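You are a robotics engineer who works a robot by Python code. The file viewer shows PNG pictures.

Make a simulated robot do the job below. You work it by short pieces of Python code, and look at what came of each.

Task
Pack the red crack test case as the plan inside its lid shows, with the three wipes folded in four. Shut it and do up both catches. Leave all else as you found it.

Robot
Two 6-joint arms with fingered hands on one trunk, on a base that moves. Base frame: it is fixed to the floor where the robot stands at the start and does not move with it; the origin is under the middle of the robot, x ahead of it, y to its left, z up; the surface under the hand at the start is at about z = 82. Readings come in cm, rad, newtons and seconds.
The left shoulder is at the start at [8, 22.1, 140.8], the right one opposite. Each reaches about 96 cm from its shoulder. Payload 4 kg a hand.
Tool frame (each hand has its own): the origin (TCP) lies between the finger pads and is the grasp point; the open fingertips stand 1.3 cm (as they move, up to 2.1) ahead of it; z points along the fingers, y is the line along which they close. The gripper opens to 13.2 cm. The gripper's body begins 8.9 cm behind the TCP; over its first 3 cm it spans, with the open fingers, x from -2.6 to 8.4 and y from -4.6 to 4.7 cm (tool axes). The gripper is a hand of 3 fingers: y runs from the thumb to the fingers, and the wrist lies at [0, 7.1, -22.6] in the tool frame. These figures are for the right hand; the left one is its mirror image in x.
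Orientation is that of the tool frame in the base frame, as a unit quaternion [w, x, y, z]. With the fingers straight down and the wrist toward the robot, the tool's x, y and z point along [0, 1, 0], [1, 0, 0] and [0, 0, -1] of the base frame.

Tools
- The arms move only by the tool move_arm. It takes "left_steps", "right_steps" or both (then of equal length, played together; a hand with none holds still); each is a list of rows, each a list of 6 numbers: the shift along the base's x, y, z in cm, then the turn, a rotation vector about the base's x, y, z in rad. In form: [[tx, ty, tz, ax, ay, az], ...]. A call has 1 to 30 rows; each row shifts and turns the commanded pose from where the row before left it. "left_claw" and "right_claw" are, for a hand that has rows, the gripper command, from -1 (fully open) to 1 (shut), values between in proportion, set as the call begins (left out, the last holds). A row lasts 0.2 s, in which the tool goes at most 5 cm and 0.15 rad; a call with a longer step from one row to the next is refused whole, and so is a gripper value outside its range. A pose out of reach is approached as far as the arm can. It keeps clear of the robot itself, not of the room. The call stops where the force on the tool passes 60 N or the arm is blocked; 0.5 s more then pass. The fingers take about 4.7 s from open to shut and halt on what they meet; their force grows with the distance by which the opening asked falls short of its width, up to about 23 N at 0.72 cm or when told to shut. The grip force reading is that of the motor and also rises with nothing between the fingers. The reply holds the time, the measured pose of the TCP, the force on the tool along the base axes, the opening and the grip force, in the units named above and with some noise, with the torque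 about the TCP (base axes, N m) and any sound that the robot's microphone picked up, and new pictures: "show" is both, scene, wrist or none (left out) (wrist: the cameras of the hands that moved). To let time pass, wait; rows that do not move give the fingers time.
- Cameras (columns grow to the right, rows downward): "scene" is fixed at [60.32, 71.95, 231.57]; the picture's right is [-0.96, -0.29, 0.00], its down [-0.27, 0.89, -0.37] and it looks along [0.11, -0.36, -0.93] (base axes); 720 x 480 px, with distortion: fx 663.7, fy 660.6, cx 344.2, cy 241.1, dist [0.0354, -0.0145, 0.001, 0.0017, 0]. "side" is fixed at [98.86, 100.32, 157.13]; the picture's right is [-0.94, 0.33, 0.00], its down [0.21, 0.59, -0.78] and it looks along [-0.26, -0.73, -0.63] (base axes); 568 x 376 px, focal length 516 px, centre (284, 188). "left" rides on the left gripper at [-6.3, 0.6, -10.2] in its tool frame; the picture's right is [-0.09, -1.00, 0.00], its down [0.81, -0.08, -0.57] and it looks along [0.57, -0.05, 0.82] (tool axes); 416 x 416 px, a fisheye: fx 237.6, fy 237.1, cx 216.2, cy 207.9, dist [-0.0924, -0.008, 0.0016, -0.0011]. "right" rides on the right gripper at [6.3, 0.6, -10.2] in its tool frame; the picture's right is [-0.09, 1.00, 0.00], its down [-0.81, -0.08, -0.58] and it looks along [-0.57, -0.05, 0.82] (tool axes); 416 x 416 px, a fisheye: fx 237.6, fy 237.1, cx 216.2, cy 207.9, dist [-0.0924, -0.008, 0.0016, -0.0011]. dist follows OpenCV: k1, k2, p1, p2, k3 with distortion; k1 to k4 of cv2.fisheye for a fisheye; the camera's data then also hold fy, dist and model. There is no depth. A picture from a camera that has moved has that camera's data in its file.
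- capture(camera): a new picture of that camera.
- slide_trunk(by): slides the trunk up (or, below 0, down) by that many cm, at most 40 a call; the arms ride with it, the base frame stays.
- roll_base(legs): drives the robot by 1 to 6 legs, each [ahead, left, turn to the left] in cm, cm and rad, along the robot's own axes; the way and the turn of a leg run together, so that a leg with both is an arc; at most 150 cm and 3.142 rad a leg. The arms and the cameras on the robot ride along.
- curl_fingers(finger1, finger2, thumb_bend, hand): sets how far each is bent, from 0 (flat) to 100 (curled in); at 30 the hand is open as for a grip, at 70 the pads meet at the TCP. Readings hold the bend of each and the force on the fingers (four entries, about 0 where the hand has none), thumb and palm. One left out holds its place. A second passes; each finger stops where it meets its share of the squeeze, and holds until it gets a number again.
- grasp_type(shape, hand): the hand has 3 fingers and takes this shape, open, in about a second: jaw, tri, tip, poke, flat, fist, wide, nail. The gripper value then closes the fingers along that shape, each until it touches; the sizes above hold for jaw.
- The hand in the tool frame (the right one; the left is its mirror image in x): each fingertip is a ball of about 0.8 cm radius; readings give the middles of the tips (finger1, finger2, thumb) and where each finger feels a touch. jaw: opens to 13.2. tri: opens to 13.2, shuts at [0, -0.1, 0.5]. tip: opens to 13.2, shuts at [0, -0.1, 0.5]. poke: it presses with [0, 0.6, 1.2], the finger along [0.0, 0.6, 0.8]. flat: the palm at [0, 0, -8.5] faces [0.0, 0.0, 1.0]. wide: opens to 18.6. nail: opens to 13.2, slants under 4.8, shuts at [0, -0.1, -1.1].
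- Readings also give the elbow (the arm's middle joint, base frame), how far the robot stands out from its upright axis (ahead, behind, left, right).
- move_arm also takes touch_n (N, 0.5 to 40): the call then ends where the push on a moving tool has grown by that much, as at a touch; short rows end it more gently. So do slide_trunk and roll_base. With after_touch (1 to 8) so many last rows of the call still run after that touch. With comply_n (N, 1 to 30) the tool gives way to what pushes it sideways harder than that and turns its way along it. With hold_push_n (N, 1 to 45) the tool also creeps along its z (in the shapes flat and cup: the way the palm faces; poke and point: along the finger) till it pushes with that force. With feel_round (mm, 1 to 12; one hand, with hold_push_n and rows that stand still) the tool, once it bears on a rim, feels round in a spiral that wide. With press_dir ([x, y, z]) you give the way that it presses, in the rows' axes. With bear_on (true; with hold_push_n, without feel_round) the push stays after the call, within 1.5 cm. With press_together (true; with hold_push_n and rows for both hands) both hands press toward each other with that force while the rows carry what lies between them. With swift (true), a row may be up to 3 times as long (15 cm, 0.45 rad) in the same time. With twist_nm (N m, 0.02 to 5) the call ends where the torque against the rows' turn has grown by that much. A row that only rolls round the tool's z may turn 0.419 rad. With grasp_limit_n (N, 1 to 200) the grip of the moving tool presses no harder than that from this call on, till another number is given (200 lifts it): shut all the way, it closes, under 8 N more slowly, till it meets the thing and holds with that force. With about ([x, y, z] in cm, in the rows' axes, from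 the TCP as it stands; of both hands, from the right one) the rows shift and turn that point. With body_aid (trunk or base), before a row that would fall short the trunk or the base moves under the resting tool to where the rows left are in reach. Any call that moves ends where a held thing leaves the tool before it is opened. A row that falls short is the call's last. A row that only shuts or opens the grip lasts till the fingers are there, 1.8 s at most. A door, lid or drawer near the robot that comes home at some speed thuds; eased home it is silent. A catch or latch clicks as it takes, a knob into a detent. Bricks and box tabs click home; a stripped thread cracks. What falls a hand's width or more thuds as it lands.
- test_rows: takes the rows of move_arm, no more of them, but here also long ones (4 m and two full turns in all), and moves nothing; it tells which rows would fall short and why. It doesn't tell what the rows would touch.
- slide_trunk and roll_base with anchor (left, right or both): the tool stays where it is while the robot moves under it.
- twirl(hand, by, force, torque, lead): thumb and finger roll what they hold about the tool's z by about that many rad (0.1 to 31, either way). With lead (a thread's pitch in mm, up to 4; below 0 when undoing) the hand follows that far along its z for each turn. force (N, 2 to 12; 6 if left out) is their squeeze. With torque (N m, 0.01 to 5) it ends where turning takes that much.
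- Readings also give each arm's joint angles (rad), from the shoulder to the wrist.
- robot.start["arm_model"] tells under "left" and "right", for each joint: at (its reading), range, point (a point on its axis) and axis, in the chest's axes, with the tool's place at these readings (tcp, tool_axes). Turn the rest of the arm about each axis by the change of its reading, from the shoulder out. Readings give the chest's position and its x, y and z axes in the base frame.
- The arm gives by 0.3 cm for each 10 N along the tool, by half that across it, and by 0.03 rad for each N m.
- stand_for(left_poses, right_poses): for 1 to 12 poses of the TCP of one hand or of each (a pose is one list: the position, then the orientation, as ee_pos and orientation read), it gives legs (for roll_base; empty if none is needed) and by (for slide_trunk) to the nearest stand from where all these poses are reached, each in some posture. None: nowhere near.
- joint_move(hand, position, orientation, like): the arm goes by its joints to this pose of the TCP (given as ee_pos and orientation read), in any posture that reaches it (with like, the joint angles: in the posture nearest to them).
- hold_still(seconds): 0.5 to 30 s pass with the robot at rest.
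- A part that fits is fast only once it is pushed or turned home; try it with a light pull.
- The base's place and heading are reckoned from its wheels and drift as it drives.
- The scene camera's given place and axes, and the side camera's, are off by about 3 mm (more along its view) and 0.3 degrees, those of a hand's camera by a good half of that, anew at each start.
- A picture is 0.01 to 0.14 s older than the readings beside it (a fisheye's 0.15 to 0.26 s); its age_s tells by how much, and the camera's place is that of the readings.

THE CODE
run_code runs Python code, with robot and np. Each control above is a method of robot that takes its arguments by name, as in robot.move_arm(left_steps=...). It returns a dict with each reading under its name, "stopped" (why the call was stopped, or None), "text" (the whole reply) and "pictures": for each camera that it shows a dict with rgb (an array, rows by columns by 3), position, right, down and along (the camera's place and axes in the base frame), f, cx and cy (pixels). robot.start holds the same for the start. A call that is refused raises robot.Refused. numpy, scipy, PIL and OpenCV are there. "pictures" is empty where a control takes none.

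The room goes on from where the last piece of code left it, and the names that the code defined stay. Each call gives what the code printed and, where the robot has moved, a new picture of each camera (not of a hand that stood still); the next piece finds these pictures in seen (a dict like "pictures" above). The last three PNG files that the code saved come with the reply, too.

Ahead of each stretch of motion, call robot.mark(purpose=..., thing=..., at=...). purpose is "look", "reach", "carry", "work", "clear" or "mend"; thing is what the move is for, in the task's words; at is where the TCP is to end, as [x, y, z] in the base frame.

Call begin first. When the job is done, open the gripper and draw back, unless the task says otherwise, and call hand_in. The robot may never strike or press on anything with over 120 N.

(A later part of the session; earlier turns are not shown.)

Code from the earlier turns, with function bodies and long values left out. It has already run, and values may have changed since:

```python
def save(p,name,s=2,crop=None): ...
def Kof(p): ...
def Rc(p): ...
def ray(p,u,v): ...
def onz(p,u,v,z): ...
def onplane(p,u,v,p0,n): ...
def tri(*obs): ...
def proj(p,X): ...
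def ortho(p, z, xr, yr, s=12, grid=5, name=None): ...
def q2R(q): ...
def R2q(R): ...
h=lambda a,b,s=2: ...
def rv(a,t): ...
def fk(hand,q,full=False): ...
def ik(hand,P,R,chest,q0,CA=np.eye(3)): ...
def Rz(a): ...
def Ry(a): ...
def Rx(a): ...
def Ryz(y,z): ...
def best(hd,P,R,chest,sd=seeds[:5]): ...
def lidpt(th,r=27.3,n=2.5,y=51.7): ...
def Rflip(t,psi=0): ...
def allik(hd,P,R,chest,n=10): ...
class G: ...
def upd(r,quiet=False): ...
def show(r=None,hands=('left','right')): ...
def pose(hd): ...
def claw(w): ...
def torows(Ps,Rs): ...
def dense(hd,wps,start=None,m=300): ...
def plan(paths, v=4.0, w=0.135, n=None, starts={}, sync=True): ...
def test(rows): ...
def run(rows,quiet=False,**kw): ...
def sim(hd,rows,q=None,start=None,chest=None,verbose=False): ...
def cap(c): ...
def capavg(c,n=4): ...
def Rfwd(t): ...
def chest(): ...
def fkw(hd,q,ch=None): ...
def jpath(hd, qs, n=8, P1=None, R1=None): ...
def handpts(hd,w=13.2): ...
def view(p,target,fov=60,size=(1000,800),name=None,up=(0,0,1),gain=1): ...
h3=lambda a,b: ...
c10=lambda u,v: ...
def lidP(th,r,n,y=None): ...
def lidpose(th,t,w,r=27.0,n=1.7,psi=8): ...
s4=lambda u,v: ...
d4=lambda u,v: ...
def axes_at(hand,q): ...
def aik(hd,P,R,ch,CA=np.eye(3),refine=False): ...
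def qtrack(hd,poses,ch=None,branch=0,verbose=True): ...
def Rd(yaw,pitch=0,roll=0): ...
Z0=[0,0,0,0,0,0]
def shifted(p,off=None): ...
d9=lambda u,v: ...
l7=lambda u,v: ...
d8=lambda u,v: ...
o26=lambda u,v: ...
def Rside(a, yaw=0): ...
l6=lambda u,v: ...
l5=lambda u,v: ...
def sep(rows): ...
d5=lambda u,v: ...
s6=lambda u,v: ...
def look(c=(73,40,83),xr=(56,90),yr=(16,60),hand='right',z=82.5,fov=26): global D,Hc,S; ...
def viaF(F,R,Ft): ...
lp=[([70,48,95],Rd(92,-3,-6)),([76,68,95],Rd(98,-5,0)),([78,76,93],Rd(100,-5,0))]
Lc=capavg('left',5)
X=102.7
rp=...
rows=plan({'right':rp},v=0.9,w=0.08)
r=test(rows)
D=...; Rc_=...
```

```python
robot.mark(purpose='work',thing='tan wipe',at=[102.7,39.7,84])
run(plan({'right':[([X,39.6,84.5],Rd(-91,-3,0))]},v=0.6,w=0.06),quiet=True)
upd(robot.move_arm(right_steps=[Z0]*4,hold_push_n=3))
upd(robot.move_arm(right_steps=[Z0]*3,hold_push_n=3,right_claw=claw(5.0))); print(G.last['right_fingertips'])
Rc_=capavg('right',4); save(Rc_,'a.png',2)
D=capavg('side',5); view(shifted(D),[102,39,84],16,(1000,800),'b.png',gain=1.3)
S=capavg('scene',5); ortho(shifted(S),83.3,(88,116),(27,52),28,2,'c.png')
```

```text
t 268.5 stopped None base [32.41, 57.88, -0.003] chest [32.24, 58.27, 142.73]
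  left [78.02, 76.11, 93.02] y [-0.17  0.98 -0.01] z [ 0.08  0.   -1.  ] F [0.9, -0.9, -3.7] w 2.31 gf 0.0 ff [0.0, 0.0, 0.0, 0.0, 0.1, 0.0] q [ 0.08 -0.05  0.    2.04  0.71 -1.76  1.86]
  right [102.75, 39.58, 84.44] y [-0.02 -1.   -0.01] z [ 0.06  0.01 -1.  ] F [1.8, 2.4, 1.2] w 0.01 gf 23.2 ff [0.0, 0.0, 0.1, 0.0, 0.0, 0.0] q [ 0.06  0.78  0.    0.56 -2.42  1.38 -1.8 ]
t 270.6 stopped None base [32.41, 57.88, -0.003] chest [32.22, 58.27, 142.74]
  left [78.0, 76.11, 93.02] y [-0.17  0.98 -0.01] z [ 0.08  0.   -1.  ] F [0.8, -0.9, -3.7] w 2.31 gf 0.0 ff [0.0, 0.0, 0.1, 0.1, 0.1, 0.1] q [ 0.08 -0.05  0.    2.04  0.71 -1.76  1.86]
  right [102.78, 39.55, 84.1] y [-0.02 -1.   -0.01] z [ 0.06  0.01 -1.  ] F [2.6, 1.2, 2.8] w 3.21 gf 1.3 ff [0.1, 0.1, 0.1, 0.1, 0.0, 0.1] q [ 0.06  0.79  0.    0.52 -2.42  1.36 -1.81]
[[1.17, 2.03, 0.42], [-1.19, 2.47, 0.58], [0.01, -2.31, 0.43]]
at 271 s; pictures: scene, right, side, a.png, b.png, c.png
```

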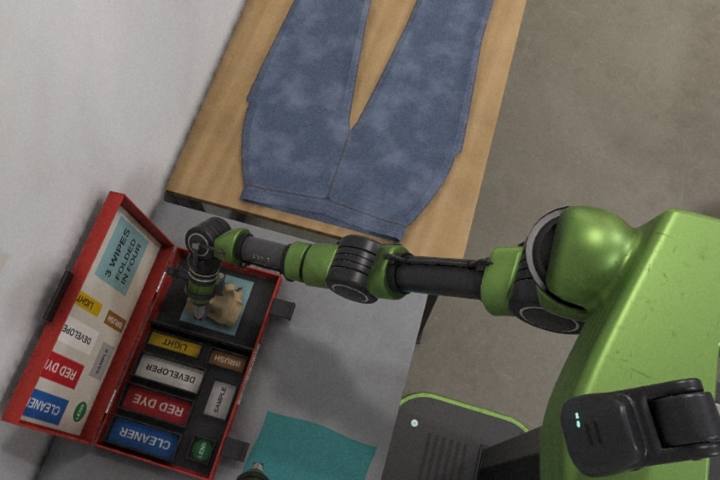

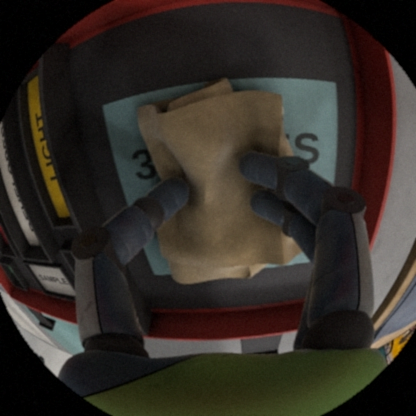

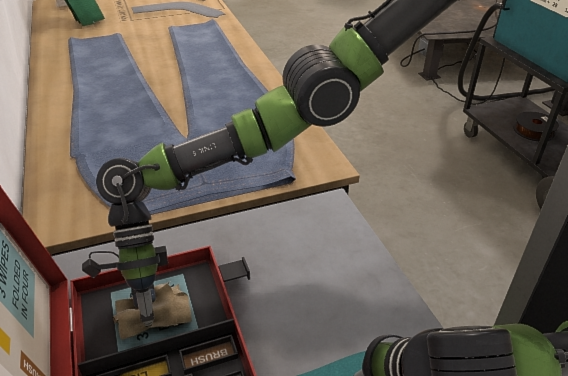

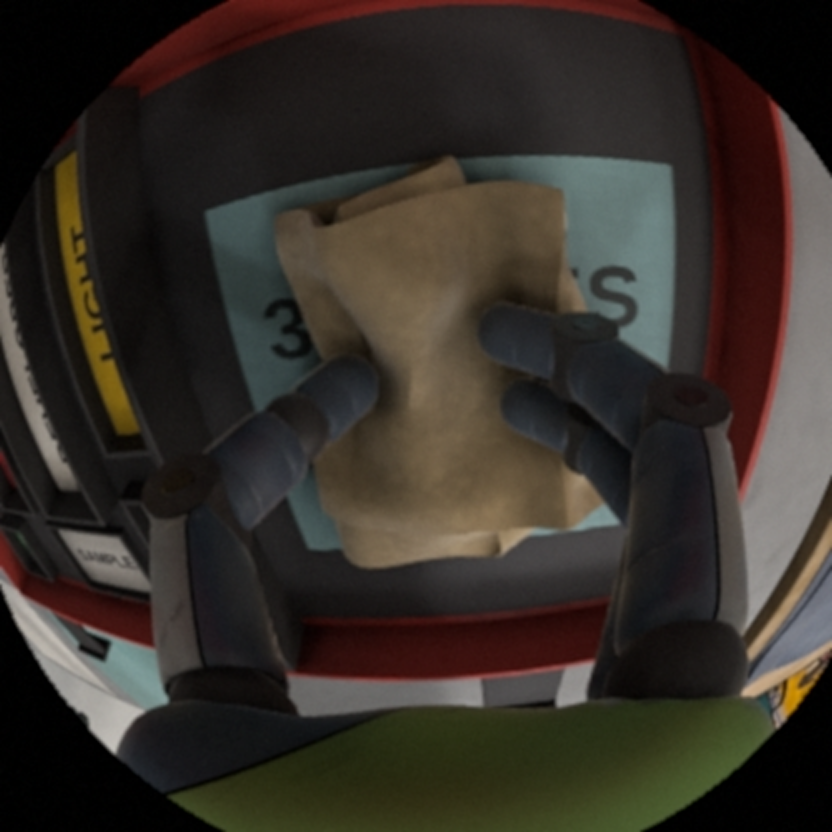

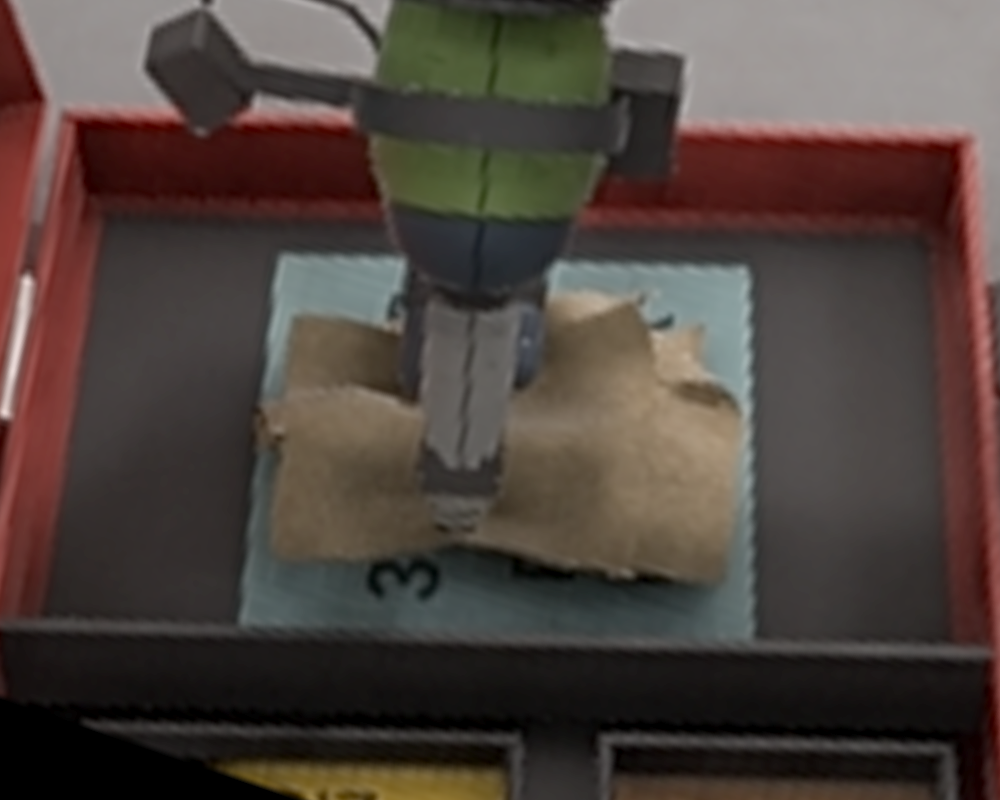

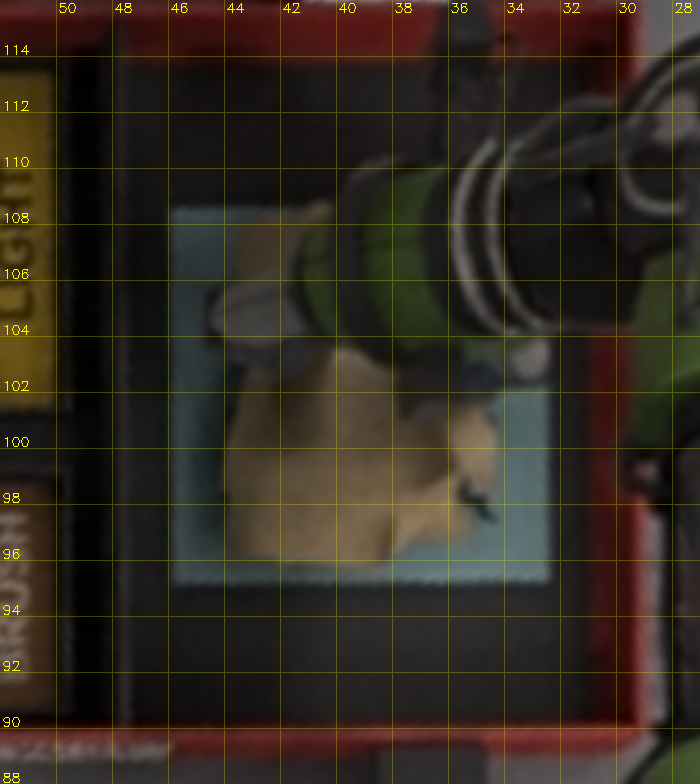

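```python
upd(robot.move_arm(right_steps=[Z0]*5,hold_push_n=2,right_claw=claw(7.0))); print(G.last['right_fingertips'])
Rc_=capavg('right',3); save(Rc_,'a.png',2)
robot.mark(purpose='clear',thing='tan wipe',at=[99,40,92])
run(plan({'right':[([102.5,39.6,88],Rd(-91,-3,0)),([99,40,92],Rd(-91,-4,0))]},v=2.5))
Rc_=capavg('right',5); ortho(Rc_,83.2,(90,114),(28,52),34,2,'c.png')
D=capavg('side',5); view(shifted(D),[102,39,84],16,(1000,800),'b.png',gain=1.3)
```

```text
t 273.2 stopped None base [32.41, 57.87, -0.003] chest [32.22, 58.25, 142.73]
  left [78.02, 76.09, 93.02] y [-0.17  0.98 -0.01] z [ 0.08  0.   -1.  ] F [1.1, -0.5, -4.2] w 2.31 gf 0.0 ff [0.0, 0.0, 0.1, 0.0, 0.0, 0.0] q [ 0.08 -0.05  0.    2.04  0.71 -1.76  1.86]
  right [102.78, 39.53, 83.94] y [-0.02 -1.   -0.  ] z [ 0.06  0.   -1.  ] F [2.8, 0.7, 2.8] w 7.15 gf 0.1 ff [0.0, 0.0, 0.0, 0.0, 0.1, 0.0] q [ 0.06  0.79  0.    0.52 -2.42  1.36 -1.81]
[[1.2, 4.34, 0.53], [-1.16, 4.39, 0.48], [0.0, -4.41, 0.38]]
t 274.9 stopped None base [32.41, 57.88, -0.003] chest [32.26, 58.26, 142.73]
  left [78.05, 76.1, 93.0] y [-0.17  0.98 -0.01] z [ 0.08  0.   -1.  ] F [0.8, -1.0, -4.1] w 2.31 gf 0.1 ff [0.0, 0.0, 0.0, 0.1, 0.0, 0.0] q [ 0.08 -0.05  0.    2.04  0.71 -1.76  1.86]
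  right [98.9, 40.08, 91.85] y [-0.02 -1.   -0.  ] z [ 0.07  0.   -1.  ] F [3.1, 2.3, -2.0] w 7.04 gf 0.1 ff [0.0, 0.0, 0.0, 0.1, 0.0, 0.1] q [ 0.05  0.55  0.    1.19 -2.43  1.66 -1.54]
at 275 s; pictures: scene, right, side, a.png, c.png, b.png
```

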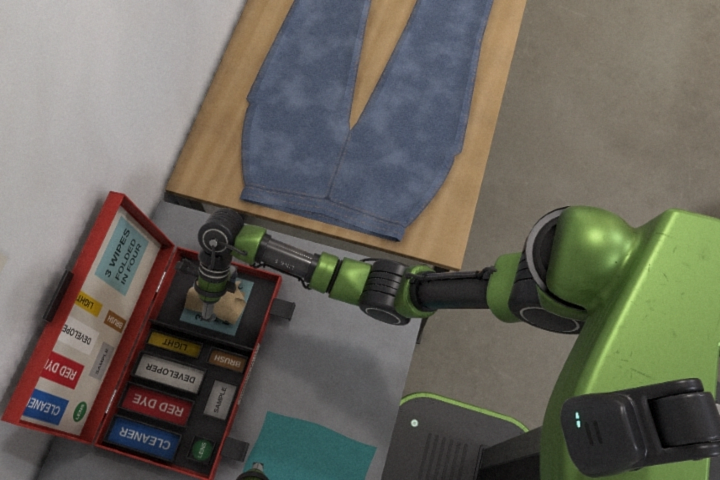

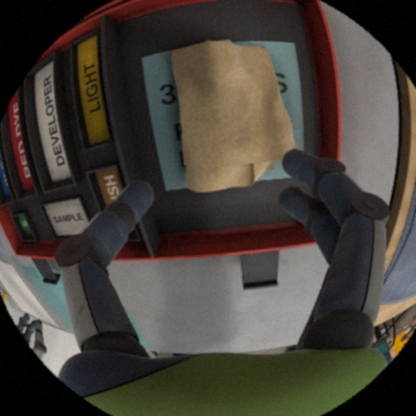

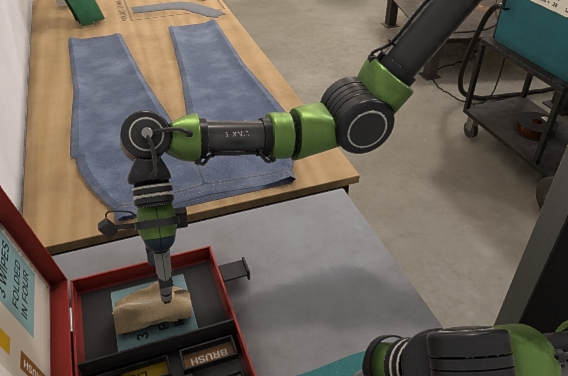

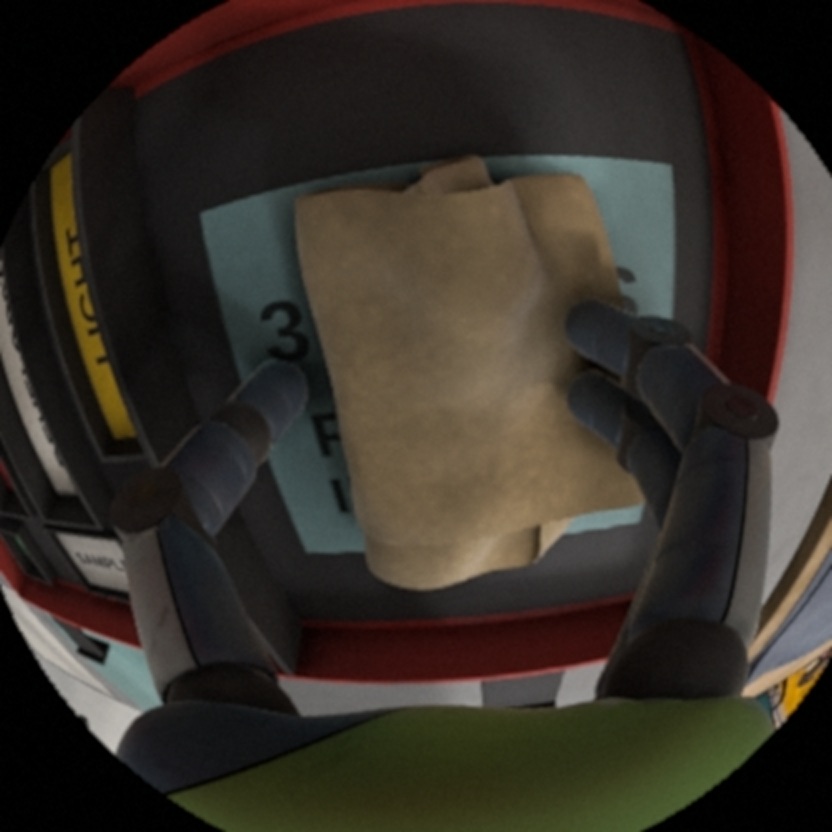

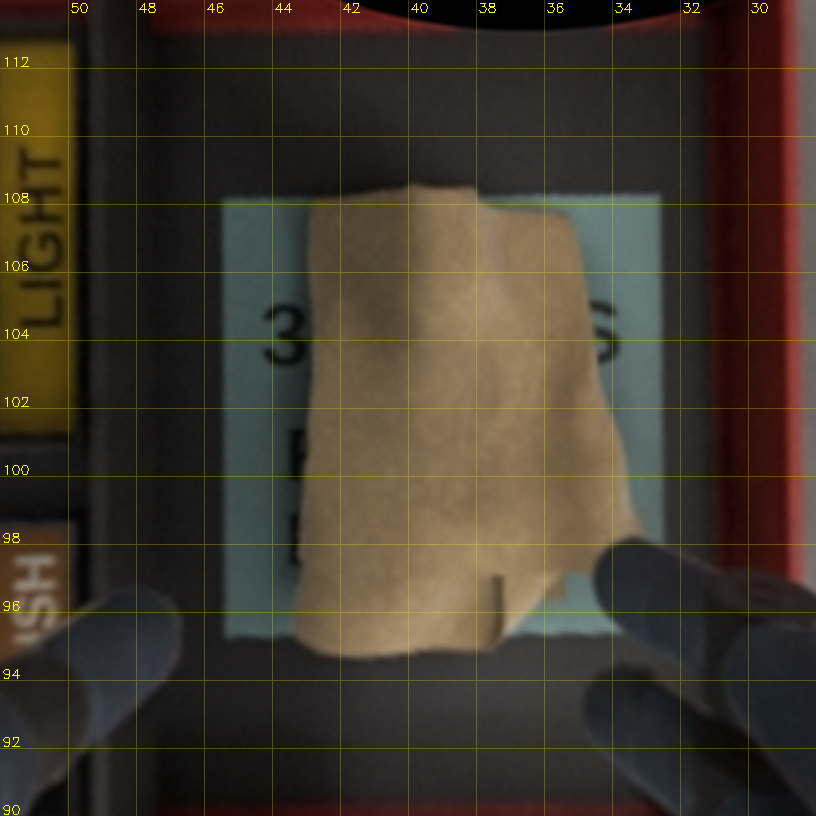

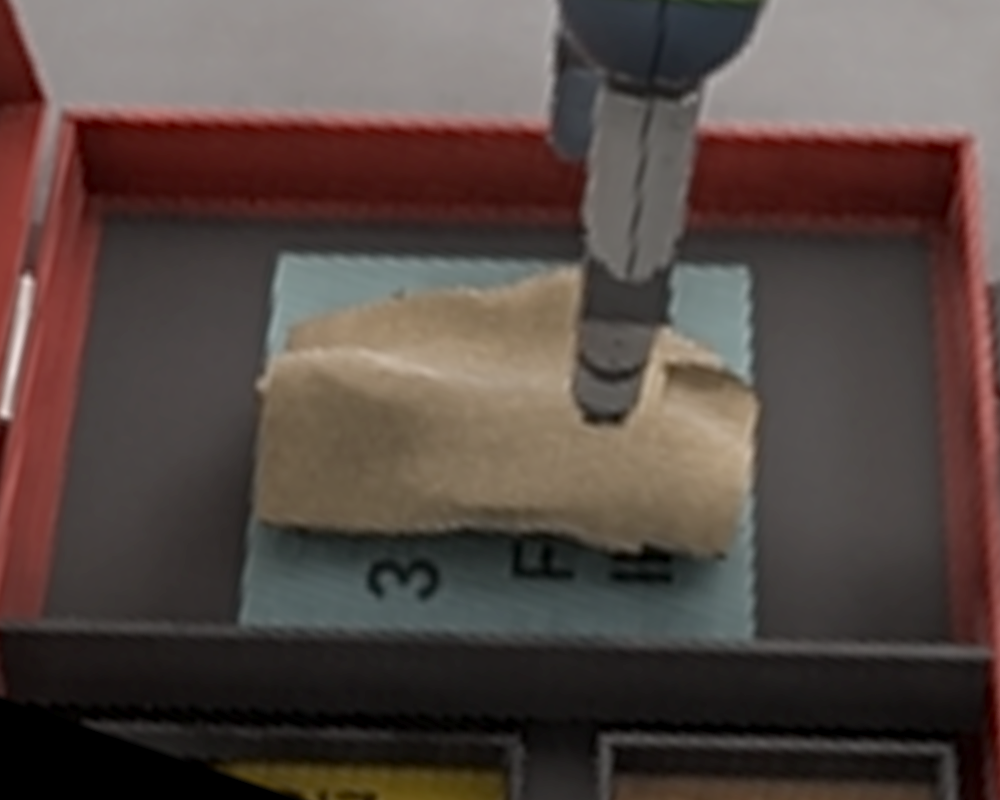

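```python
D=capavg('side',8); vd=view(shifted(D),[102,39,84],12,(1000,700),'b.png',gain=1.3)
Rc_=capavg('right',8); vr=view(Rc_,[102,39,84],55,(1000,900),'a.png',up=(1,0,0),gain=1.3)
S=capavg('scene',8); vs=view(shifted(S),[102,39,84],8,(900,900),'c.png',up=(1,0,0),gain=1.4)
```

```text
at 275 s; pictures: b.png, a.png, c.png
```

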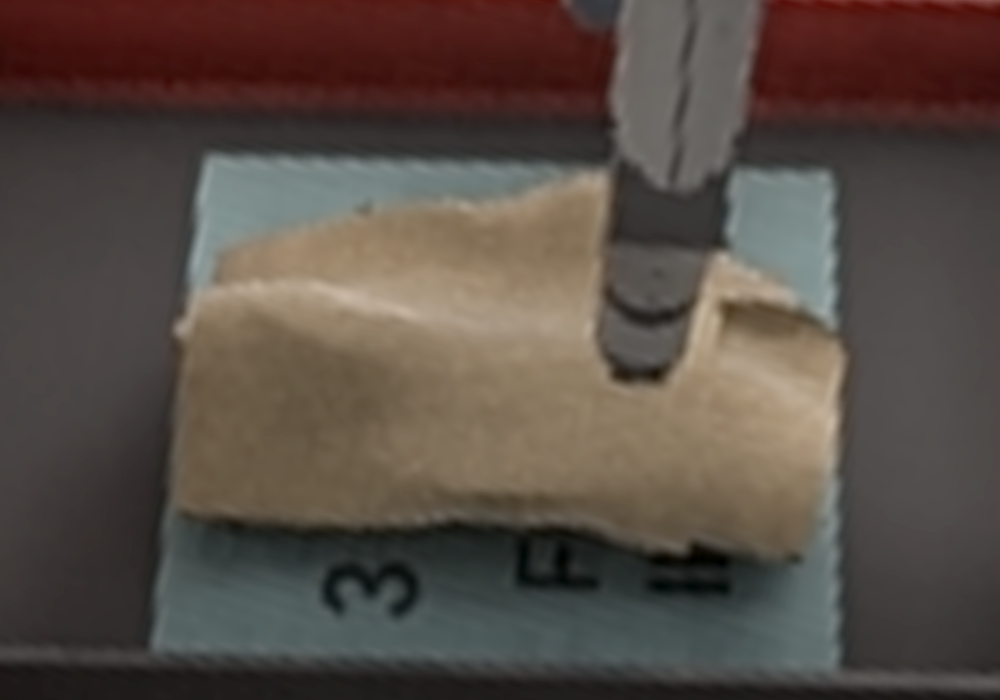

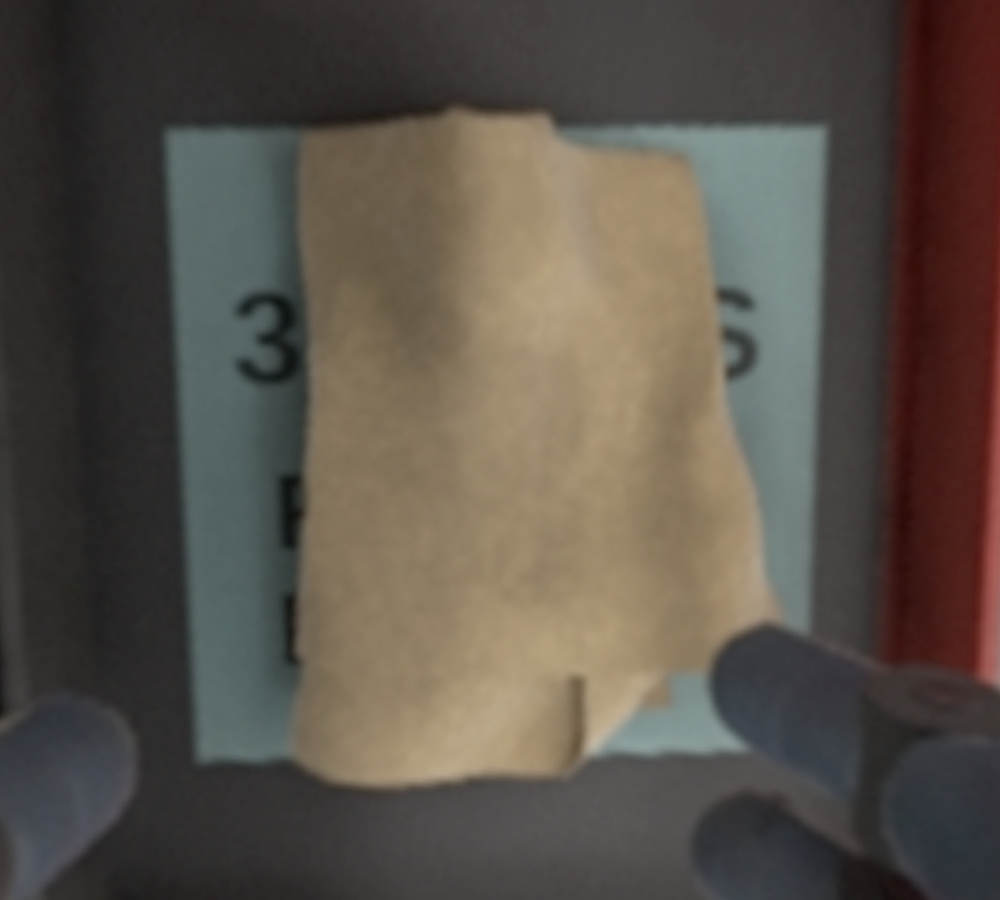

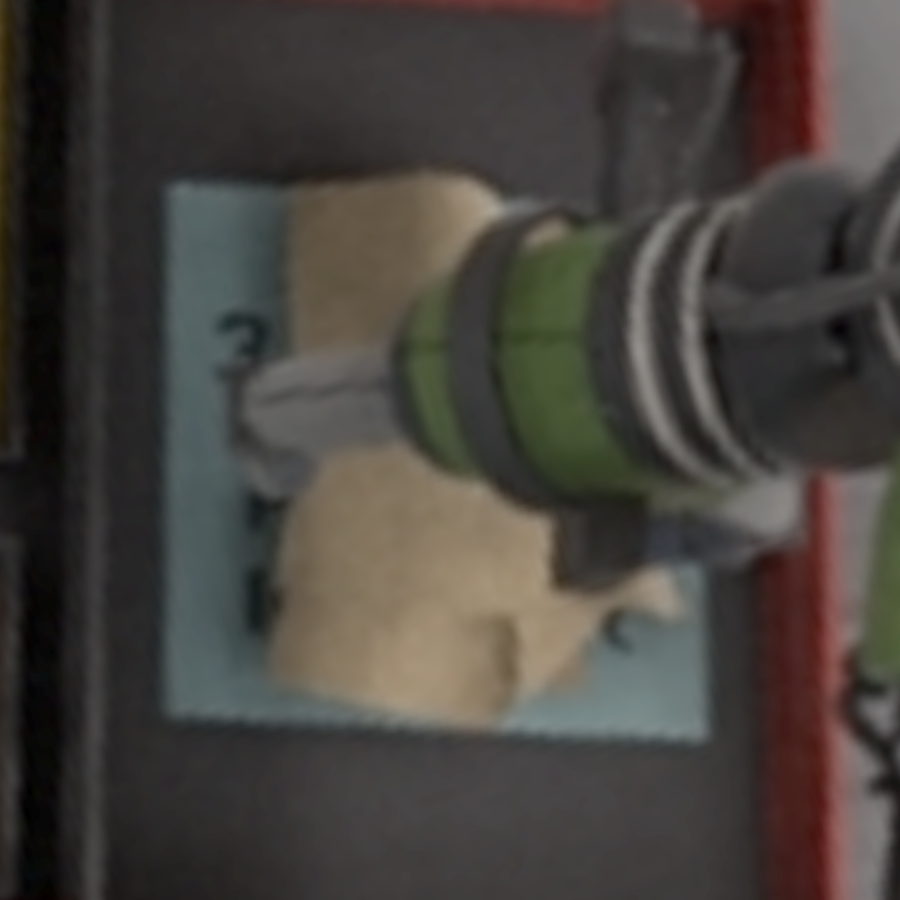

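```python
robot.mark(purpose='work',thing='tan wipe',at=[103.2,39.9,84])
rows=plan({'right':[([102.5,39,89.3],Rd(-91,-3,-1)),([103.2,38.9,87.3],Rd(-91,-3,-2))]},v=1.0)
run(rows,quiet=True,right_claw=claw(1.2))
upd(robot.move_arm(right_steps=[Z0],right_claw=claw(1.2)),True)
run(plan({'right':[([103.2,39.9,84.3],Rd(-91,-3,-2))]},v=0.6))
Rc_=capavg('right',4); save(Rc_,'a.png',2)
D=capavg('side',5); view(shifted(D),[102,39,84],14,(1000,700),'b.png',gain=1.3)
```

```text
t 279.3 stopped None base [32.41, 57.88, -0.003] chest [32.24, 58.27, 142.74]
  left [78.0, 76.1, 93.02] y [-0.17  0.98 -0.01] z [ 0.08  0.   -1.  ] F [1.0, -0.8, -4.2] w 2.31 gf 0.0 ff [0.0, 0.0, 0.0, 0.0, 0.0, 0.1] q [ 0.08 -0.05  0.    2.04  0.71 -1.76  1.86]
  right [103.26, 39.87, 84.34] y [-0.01 -1.    0.03] z [ 0.05 -0.03 -1.  ] F [2.8, 1.8, 0.7] w 1.25 gf 0.0 ff [0.1, 0.0, 0.0, 0.0, 0.1, 0.0] q [ 0.04  0.82  0.    0.48 -2.45  1.34 -1.8 ]
at 279 s; pictures: scene, right, side, a.png, b.png
```

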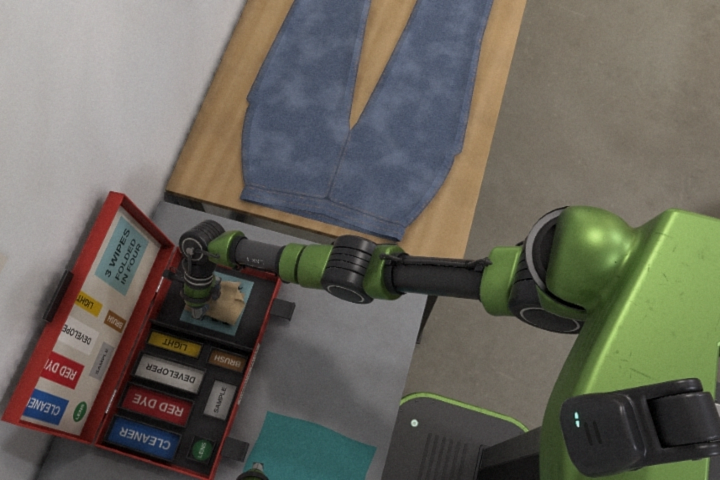

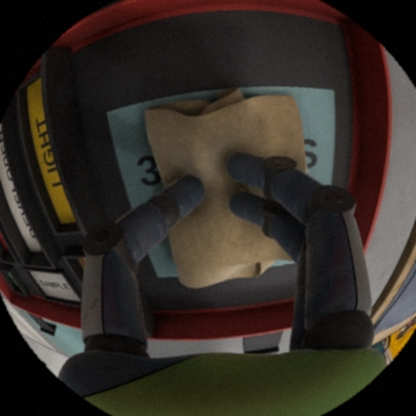

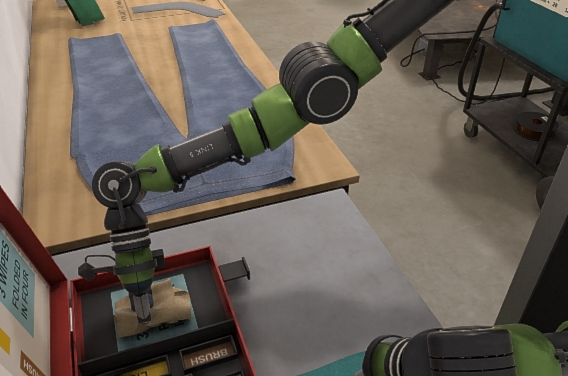

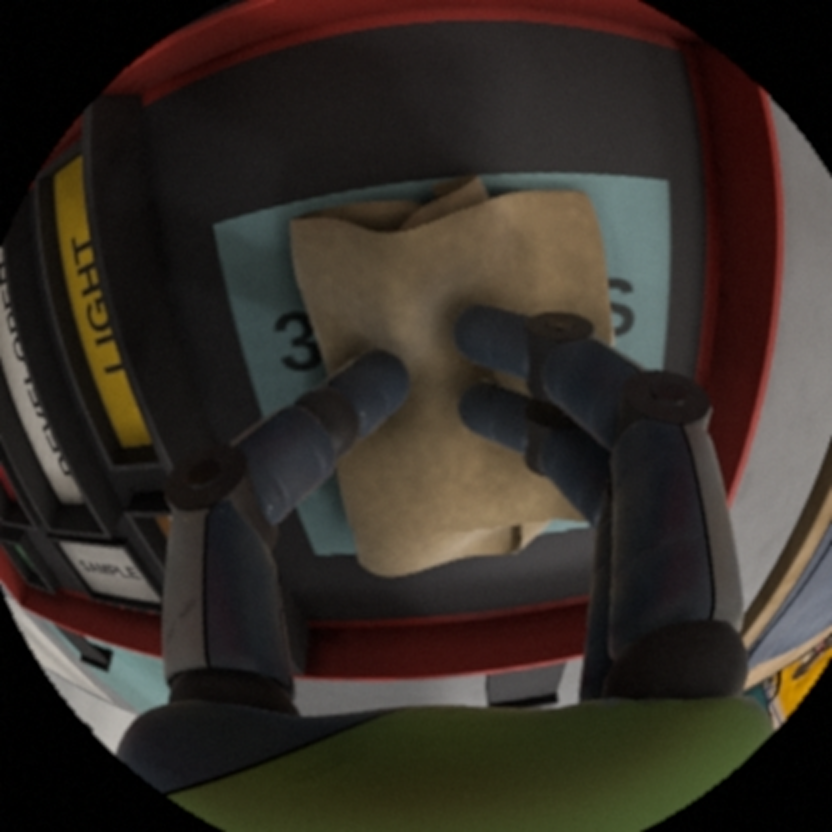

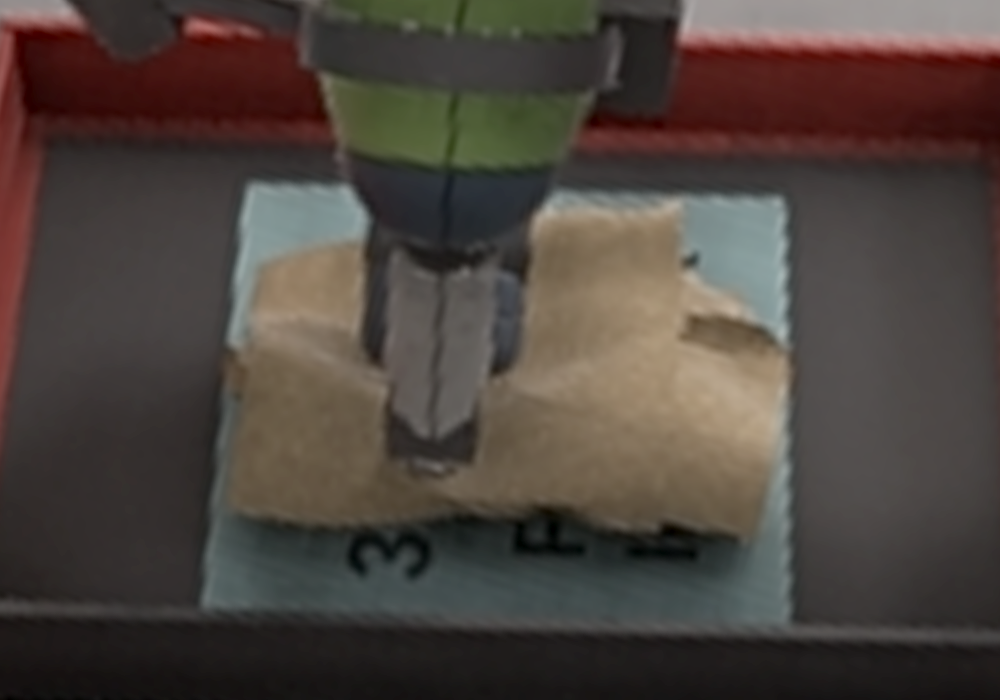

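```python
upd(robot.move_arm(right_steps=[Z0]*5,hold_push_n=6)); print(G.last['right_fingertips'])
upd(robot.move_arm(right_steps=[[0,-0.06,0,0,0,0]]*9,hold_push_n=6,right_claw=claw(5.0))); print(G.last['right_fingertips'])
Rc_=capavg('right',4); save(Rc_,'a.png',2); ortho(Rc_,82.9,(92,112),(29,49),40,2,'c.png')
D=capavg('side',5); view(shifted(D),[102,39,84],14,(1000,700),'b.png',gain=1.3)
```

```text
t 280.8 stopped None base [32.41, 57.88, -0.003] chest [32.12, 58.29, 142.74]
  left [77.97, 76.11, 93.03] y [-0.17  0.98 -0.01] z [ 0.08  0.   -1.  ] F [0.8, -0.8, -3.8] w 2.31 gf 0.1 ff [0.0, 0.0, 0.1, 0.0, 0.0, 0.0] q [ 0.08 -0.05  0.    2.04  0.71 -1.76  1.86]
  right [103.37, 39.95, 84.08] y [-0.01 -1.    0.03] z [ 0.05 -0.03 -1.  ] F [1.1, 1.7, 7.0] w 1.2 gf 0.0 ff [0.1, 0.0, 0.0, 0.1, 0.0, 0.1] q [ 0.04  0.86  0.    0.4  -2.45  1.31 -1.82]
[[1.21, 1.48, 0.52], [-1.15, 1.36, 0.48], [0.01, -1.41, 0.38]]
t 284.1 stopped None base [32.41, 57.88, -0.003] chest [32.16, 58.34, 142.74]
  left [77.97, 76.15, 93.03] y [-0.17  0.98 -0.01] z [ 0.08  0.   -1.  ] F [1.3, -1.2, -4.1] w 2.31 gf 0.0 ff [0.1, 0.0, 0.1, 0.0, 0.0, 0.1] q [ 0.08 -0.05  0.    2.04  0.71 -1.76  1.86]
  right [103.51, 39.54, 83.83] y [-0.01 -1.    0.03] z [ 0.05 -0.03 -1.  ] F [2.4, 4.2, 7.2] w 2.63 gf 0.5 ff [0.0, 0.0, 0.0, 0.1, 4.3, 0.0] q [ 0.05  0.89  0.    0.33 -2.44  1.28 -1.86]
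  > right_touch: [-, -, [-0.54, -2.33, 1.37]]
[[1.19, 1.87, 0.47], [-1.16, 1.83, 0.41], [-0.04, -2.19, 0.34]]
at 284 s; pictures: scene, right, side, a.png, c.png, b.png
```

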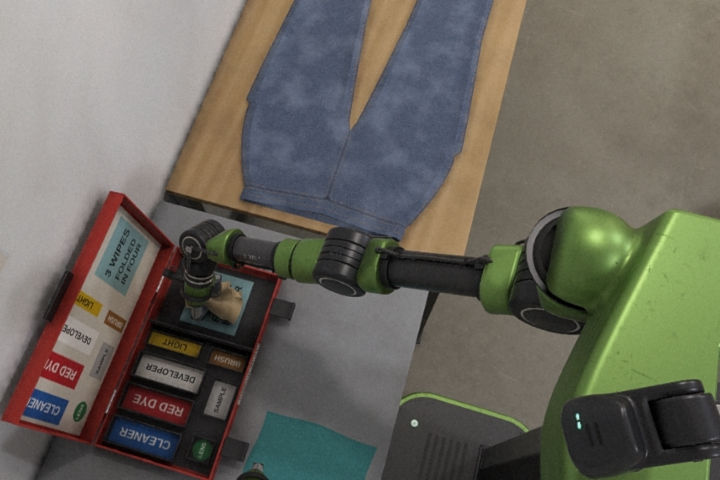

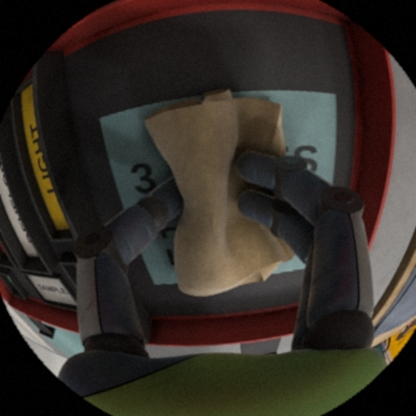

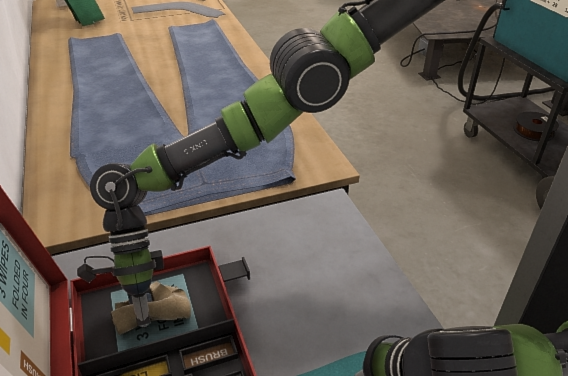

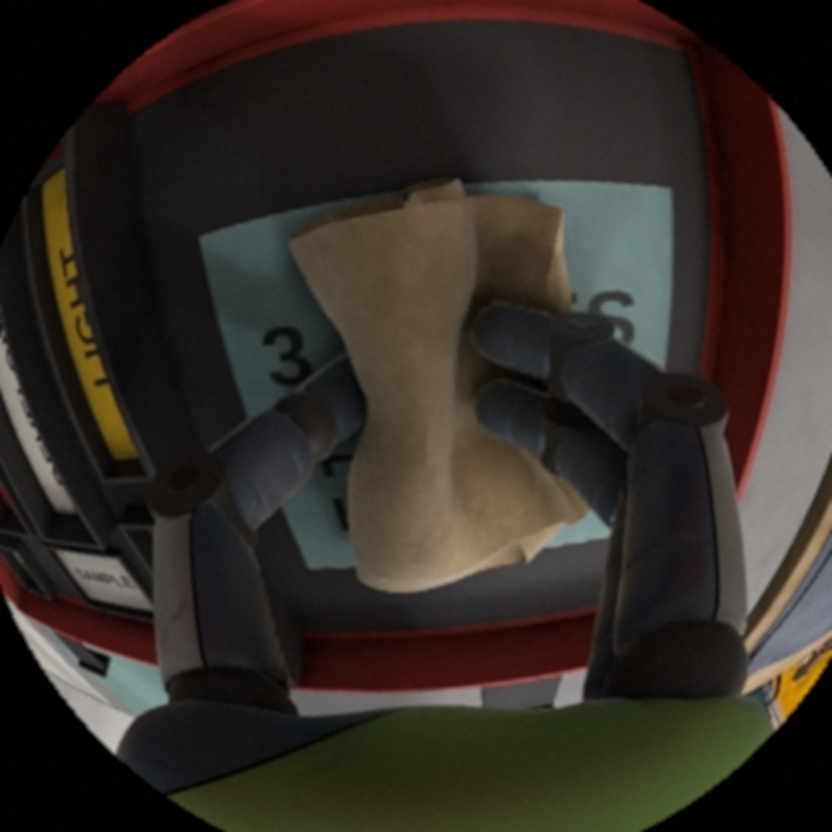

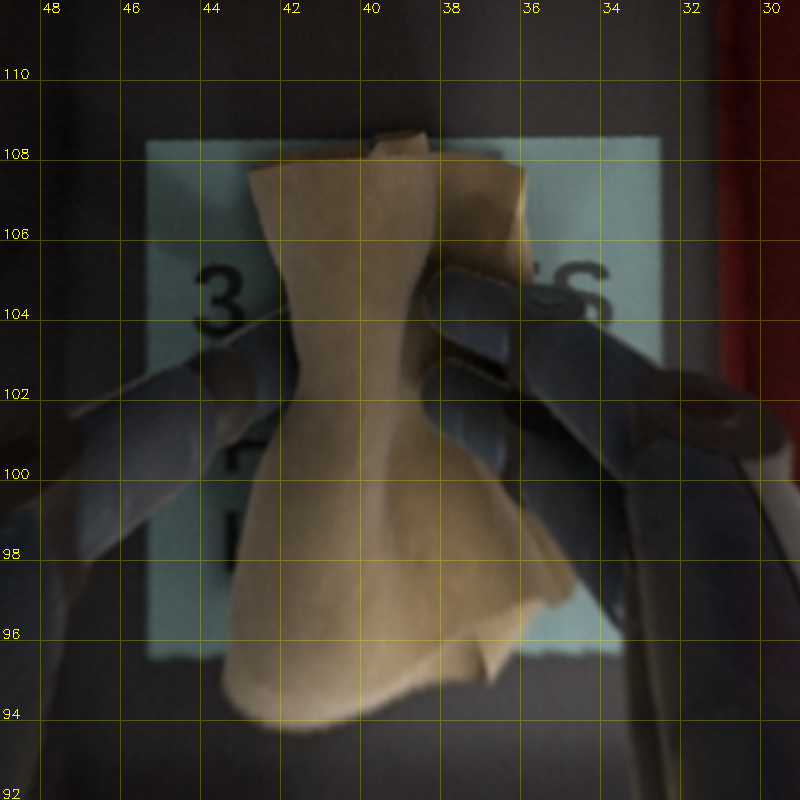

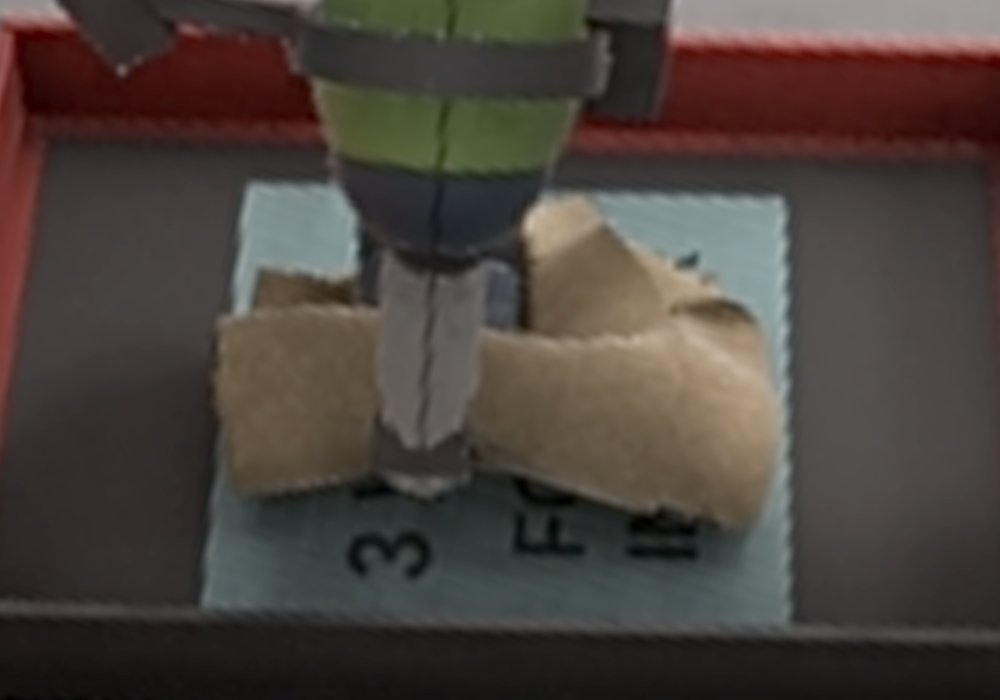

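```python
robot.mark(purpose='mend',thing='tan wipe',at=[102.8,42.7,87.5])
run(plan({'right':[([103.4,39.7,86.5],Rd(-91,-3,-2)),([103,41.5,88.5],Rd(-91,-3,-3)),([102.6,42.7,88.3],Rd(-91,-3,-3))]},v=1.2)); print(G.last['right_fingertips'])
Rc_=capavg('right',5); save(Rc_,'a.png',2); ortho(Rc_,83.2,(92,112),(29,49),40,2,'c.png')
D=capavg('side',5); view(shifted(D),[102,39,84],14,(1000,700),'b.png',gain=1.3)
```

```text
t 286.0 stopped None base [32.41, 57.88, -0.003] chest [32.28, 58.29, 142.73]
  left [78.03, 76.11, 93.01] y [-0.17  0.98 -0.01] z [ 0.08  0.   -1.  ] F [0.9, -0.8, -4.1] w 2.31 gf 0.1 ff [0.0, 0.0, 0.1, 0.0, 0.0, 0.1] q [ 0.08 -0.05  0.    2.04  0.71 -1.76  1.86]
  right [102.39, 42.5, 88.05] y [-0.02 -1.    0.06] z [ 0.06 -0.06 -1.  ] F [3.1, 2.1, -1.6] w 5.01 gf 0.0 ff [0.1, 0.1, 0.1, 0.0, 0.0, 0.0] q [-0.01  0.69  0.    0.84 -2.5   1.48 -1.61]
[[1.24, 3.39, 0.54], [-1.21, 3.32, 0.46], [0.01, -3.4, 0.42]]
at 286 s; pictures: scene, right, side, a.png, c.png, b.png
```

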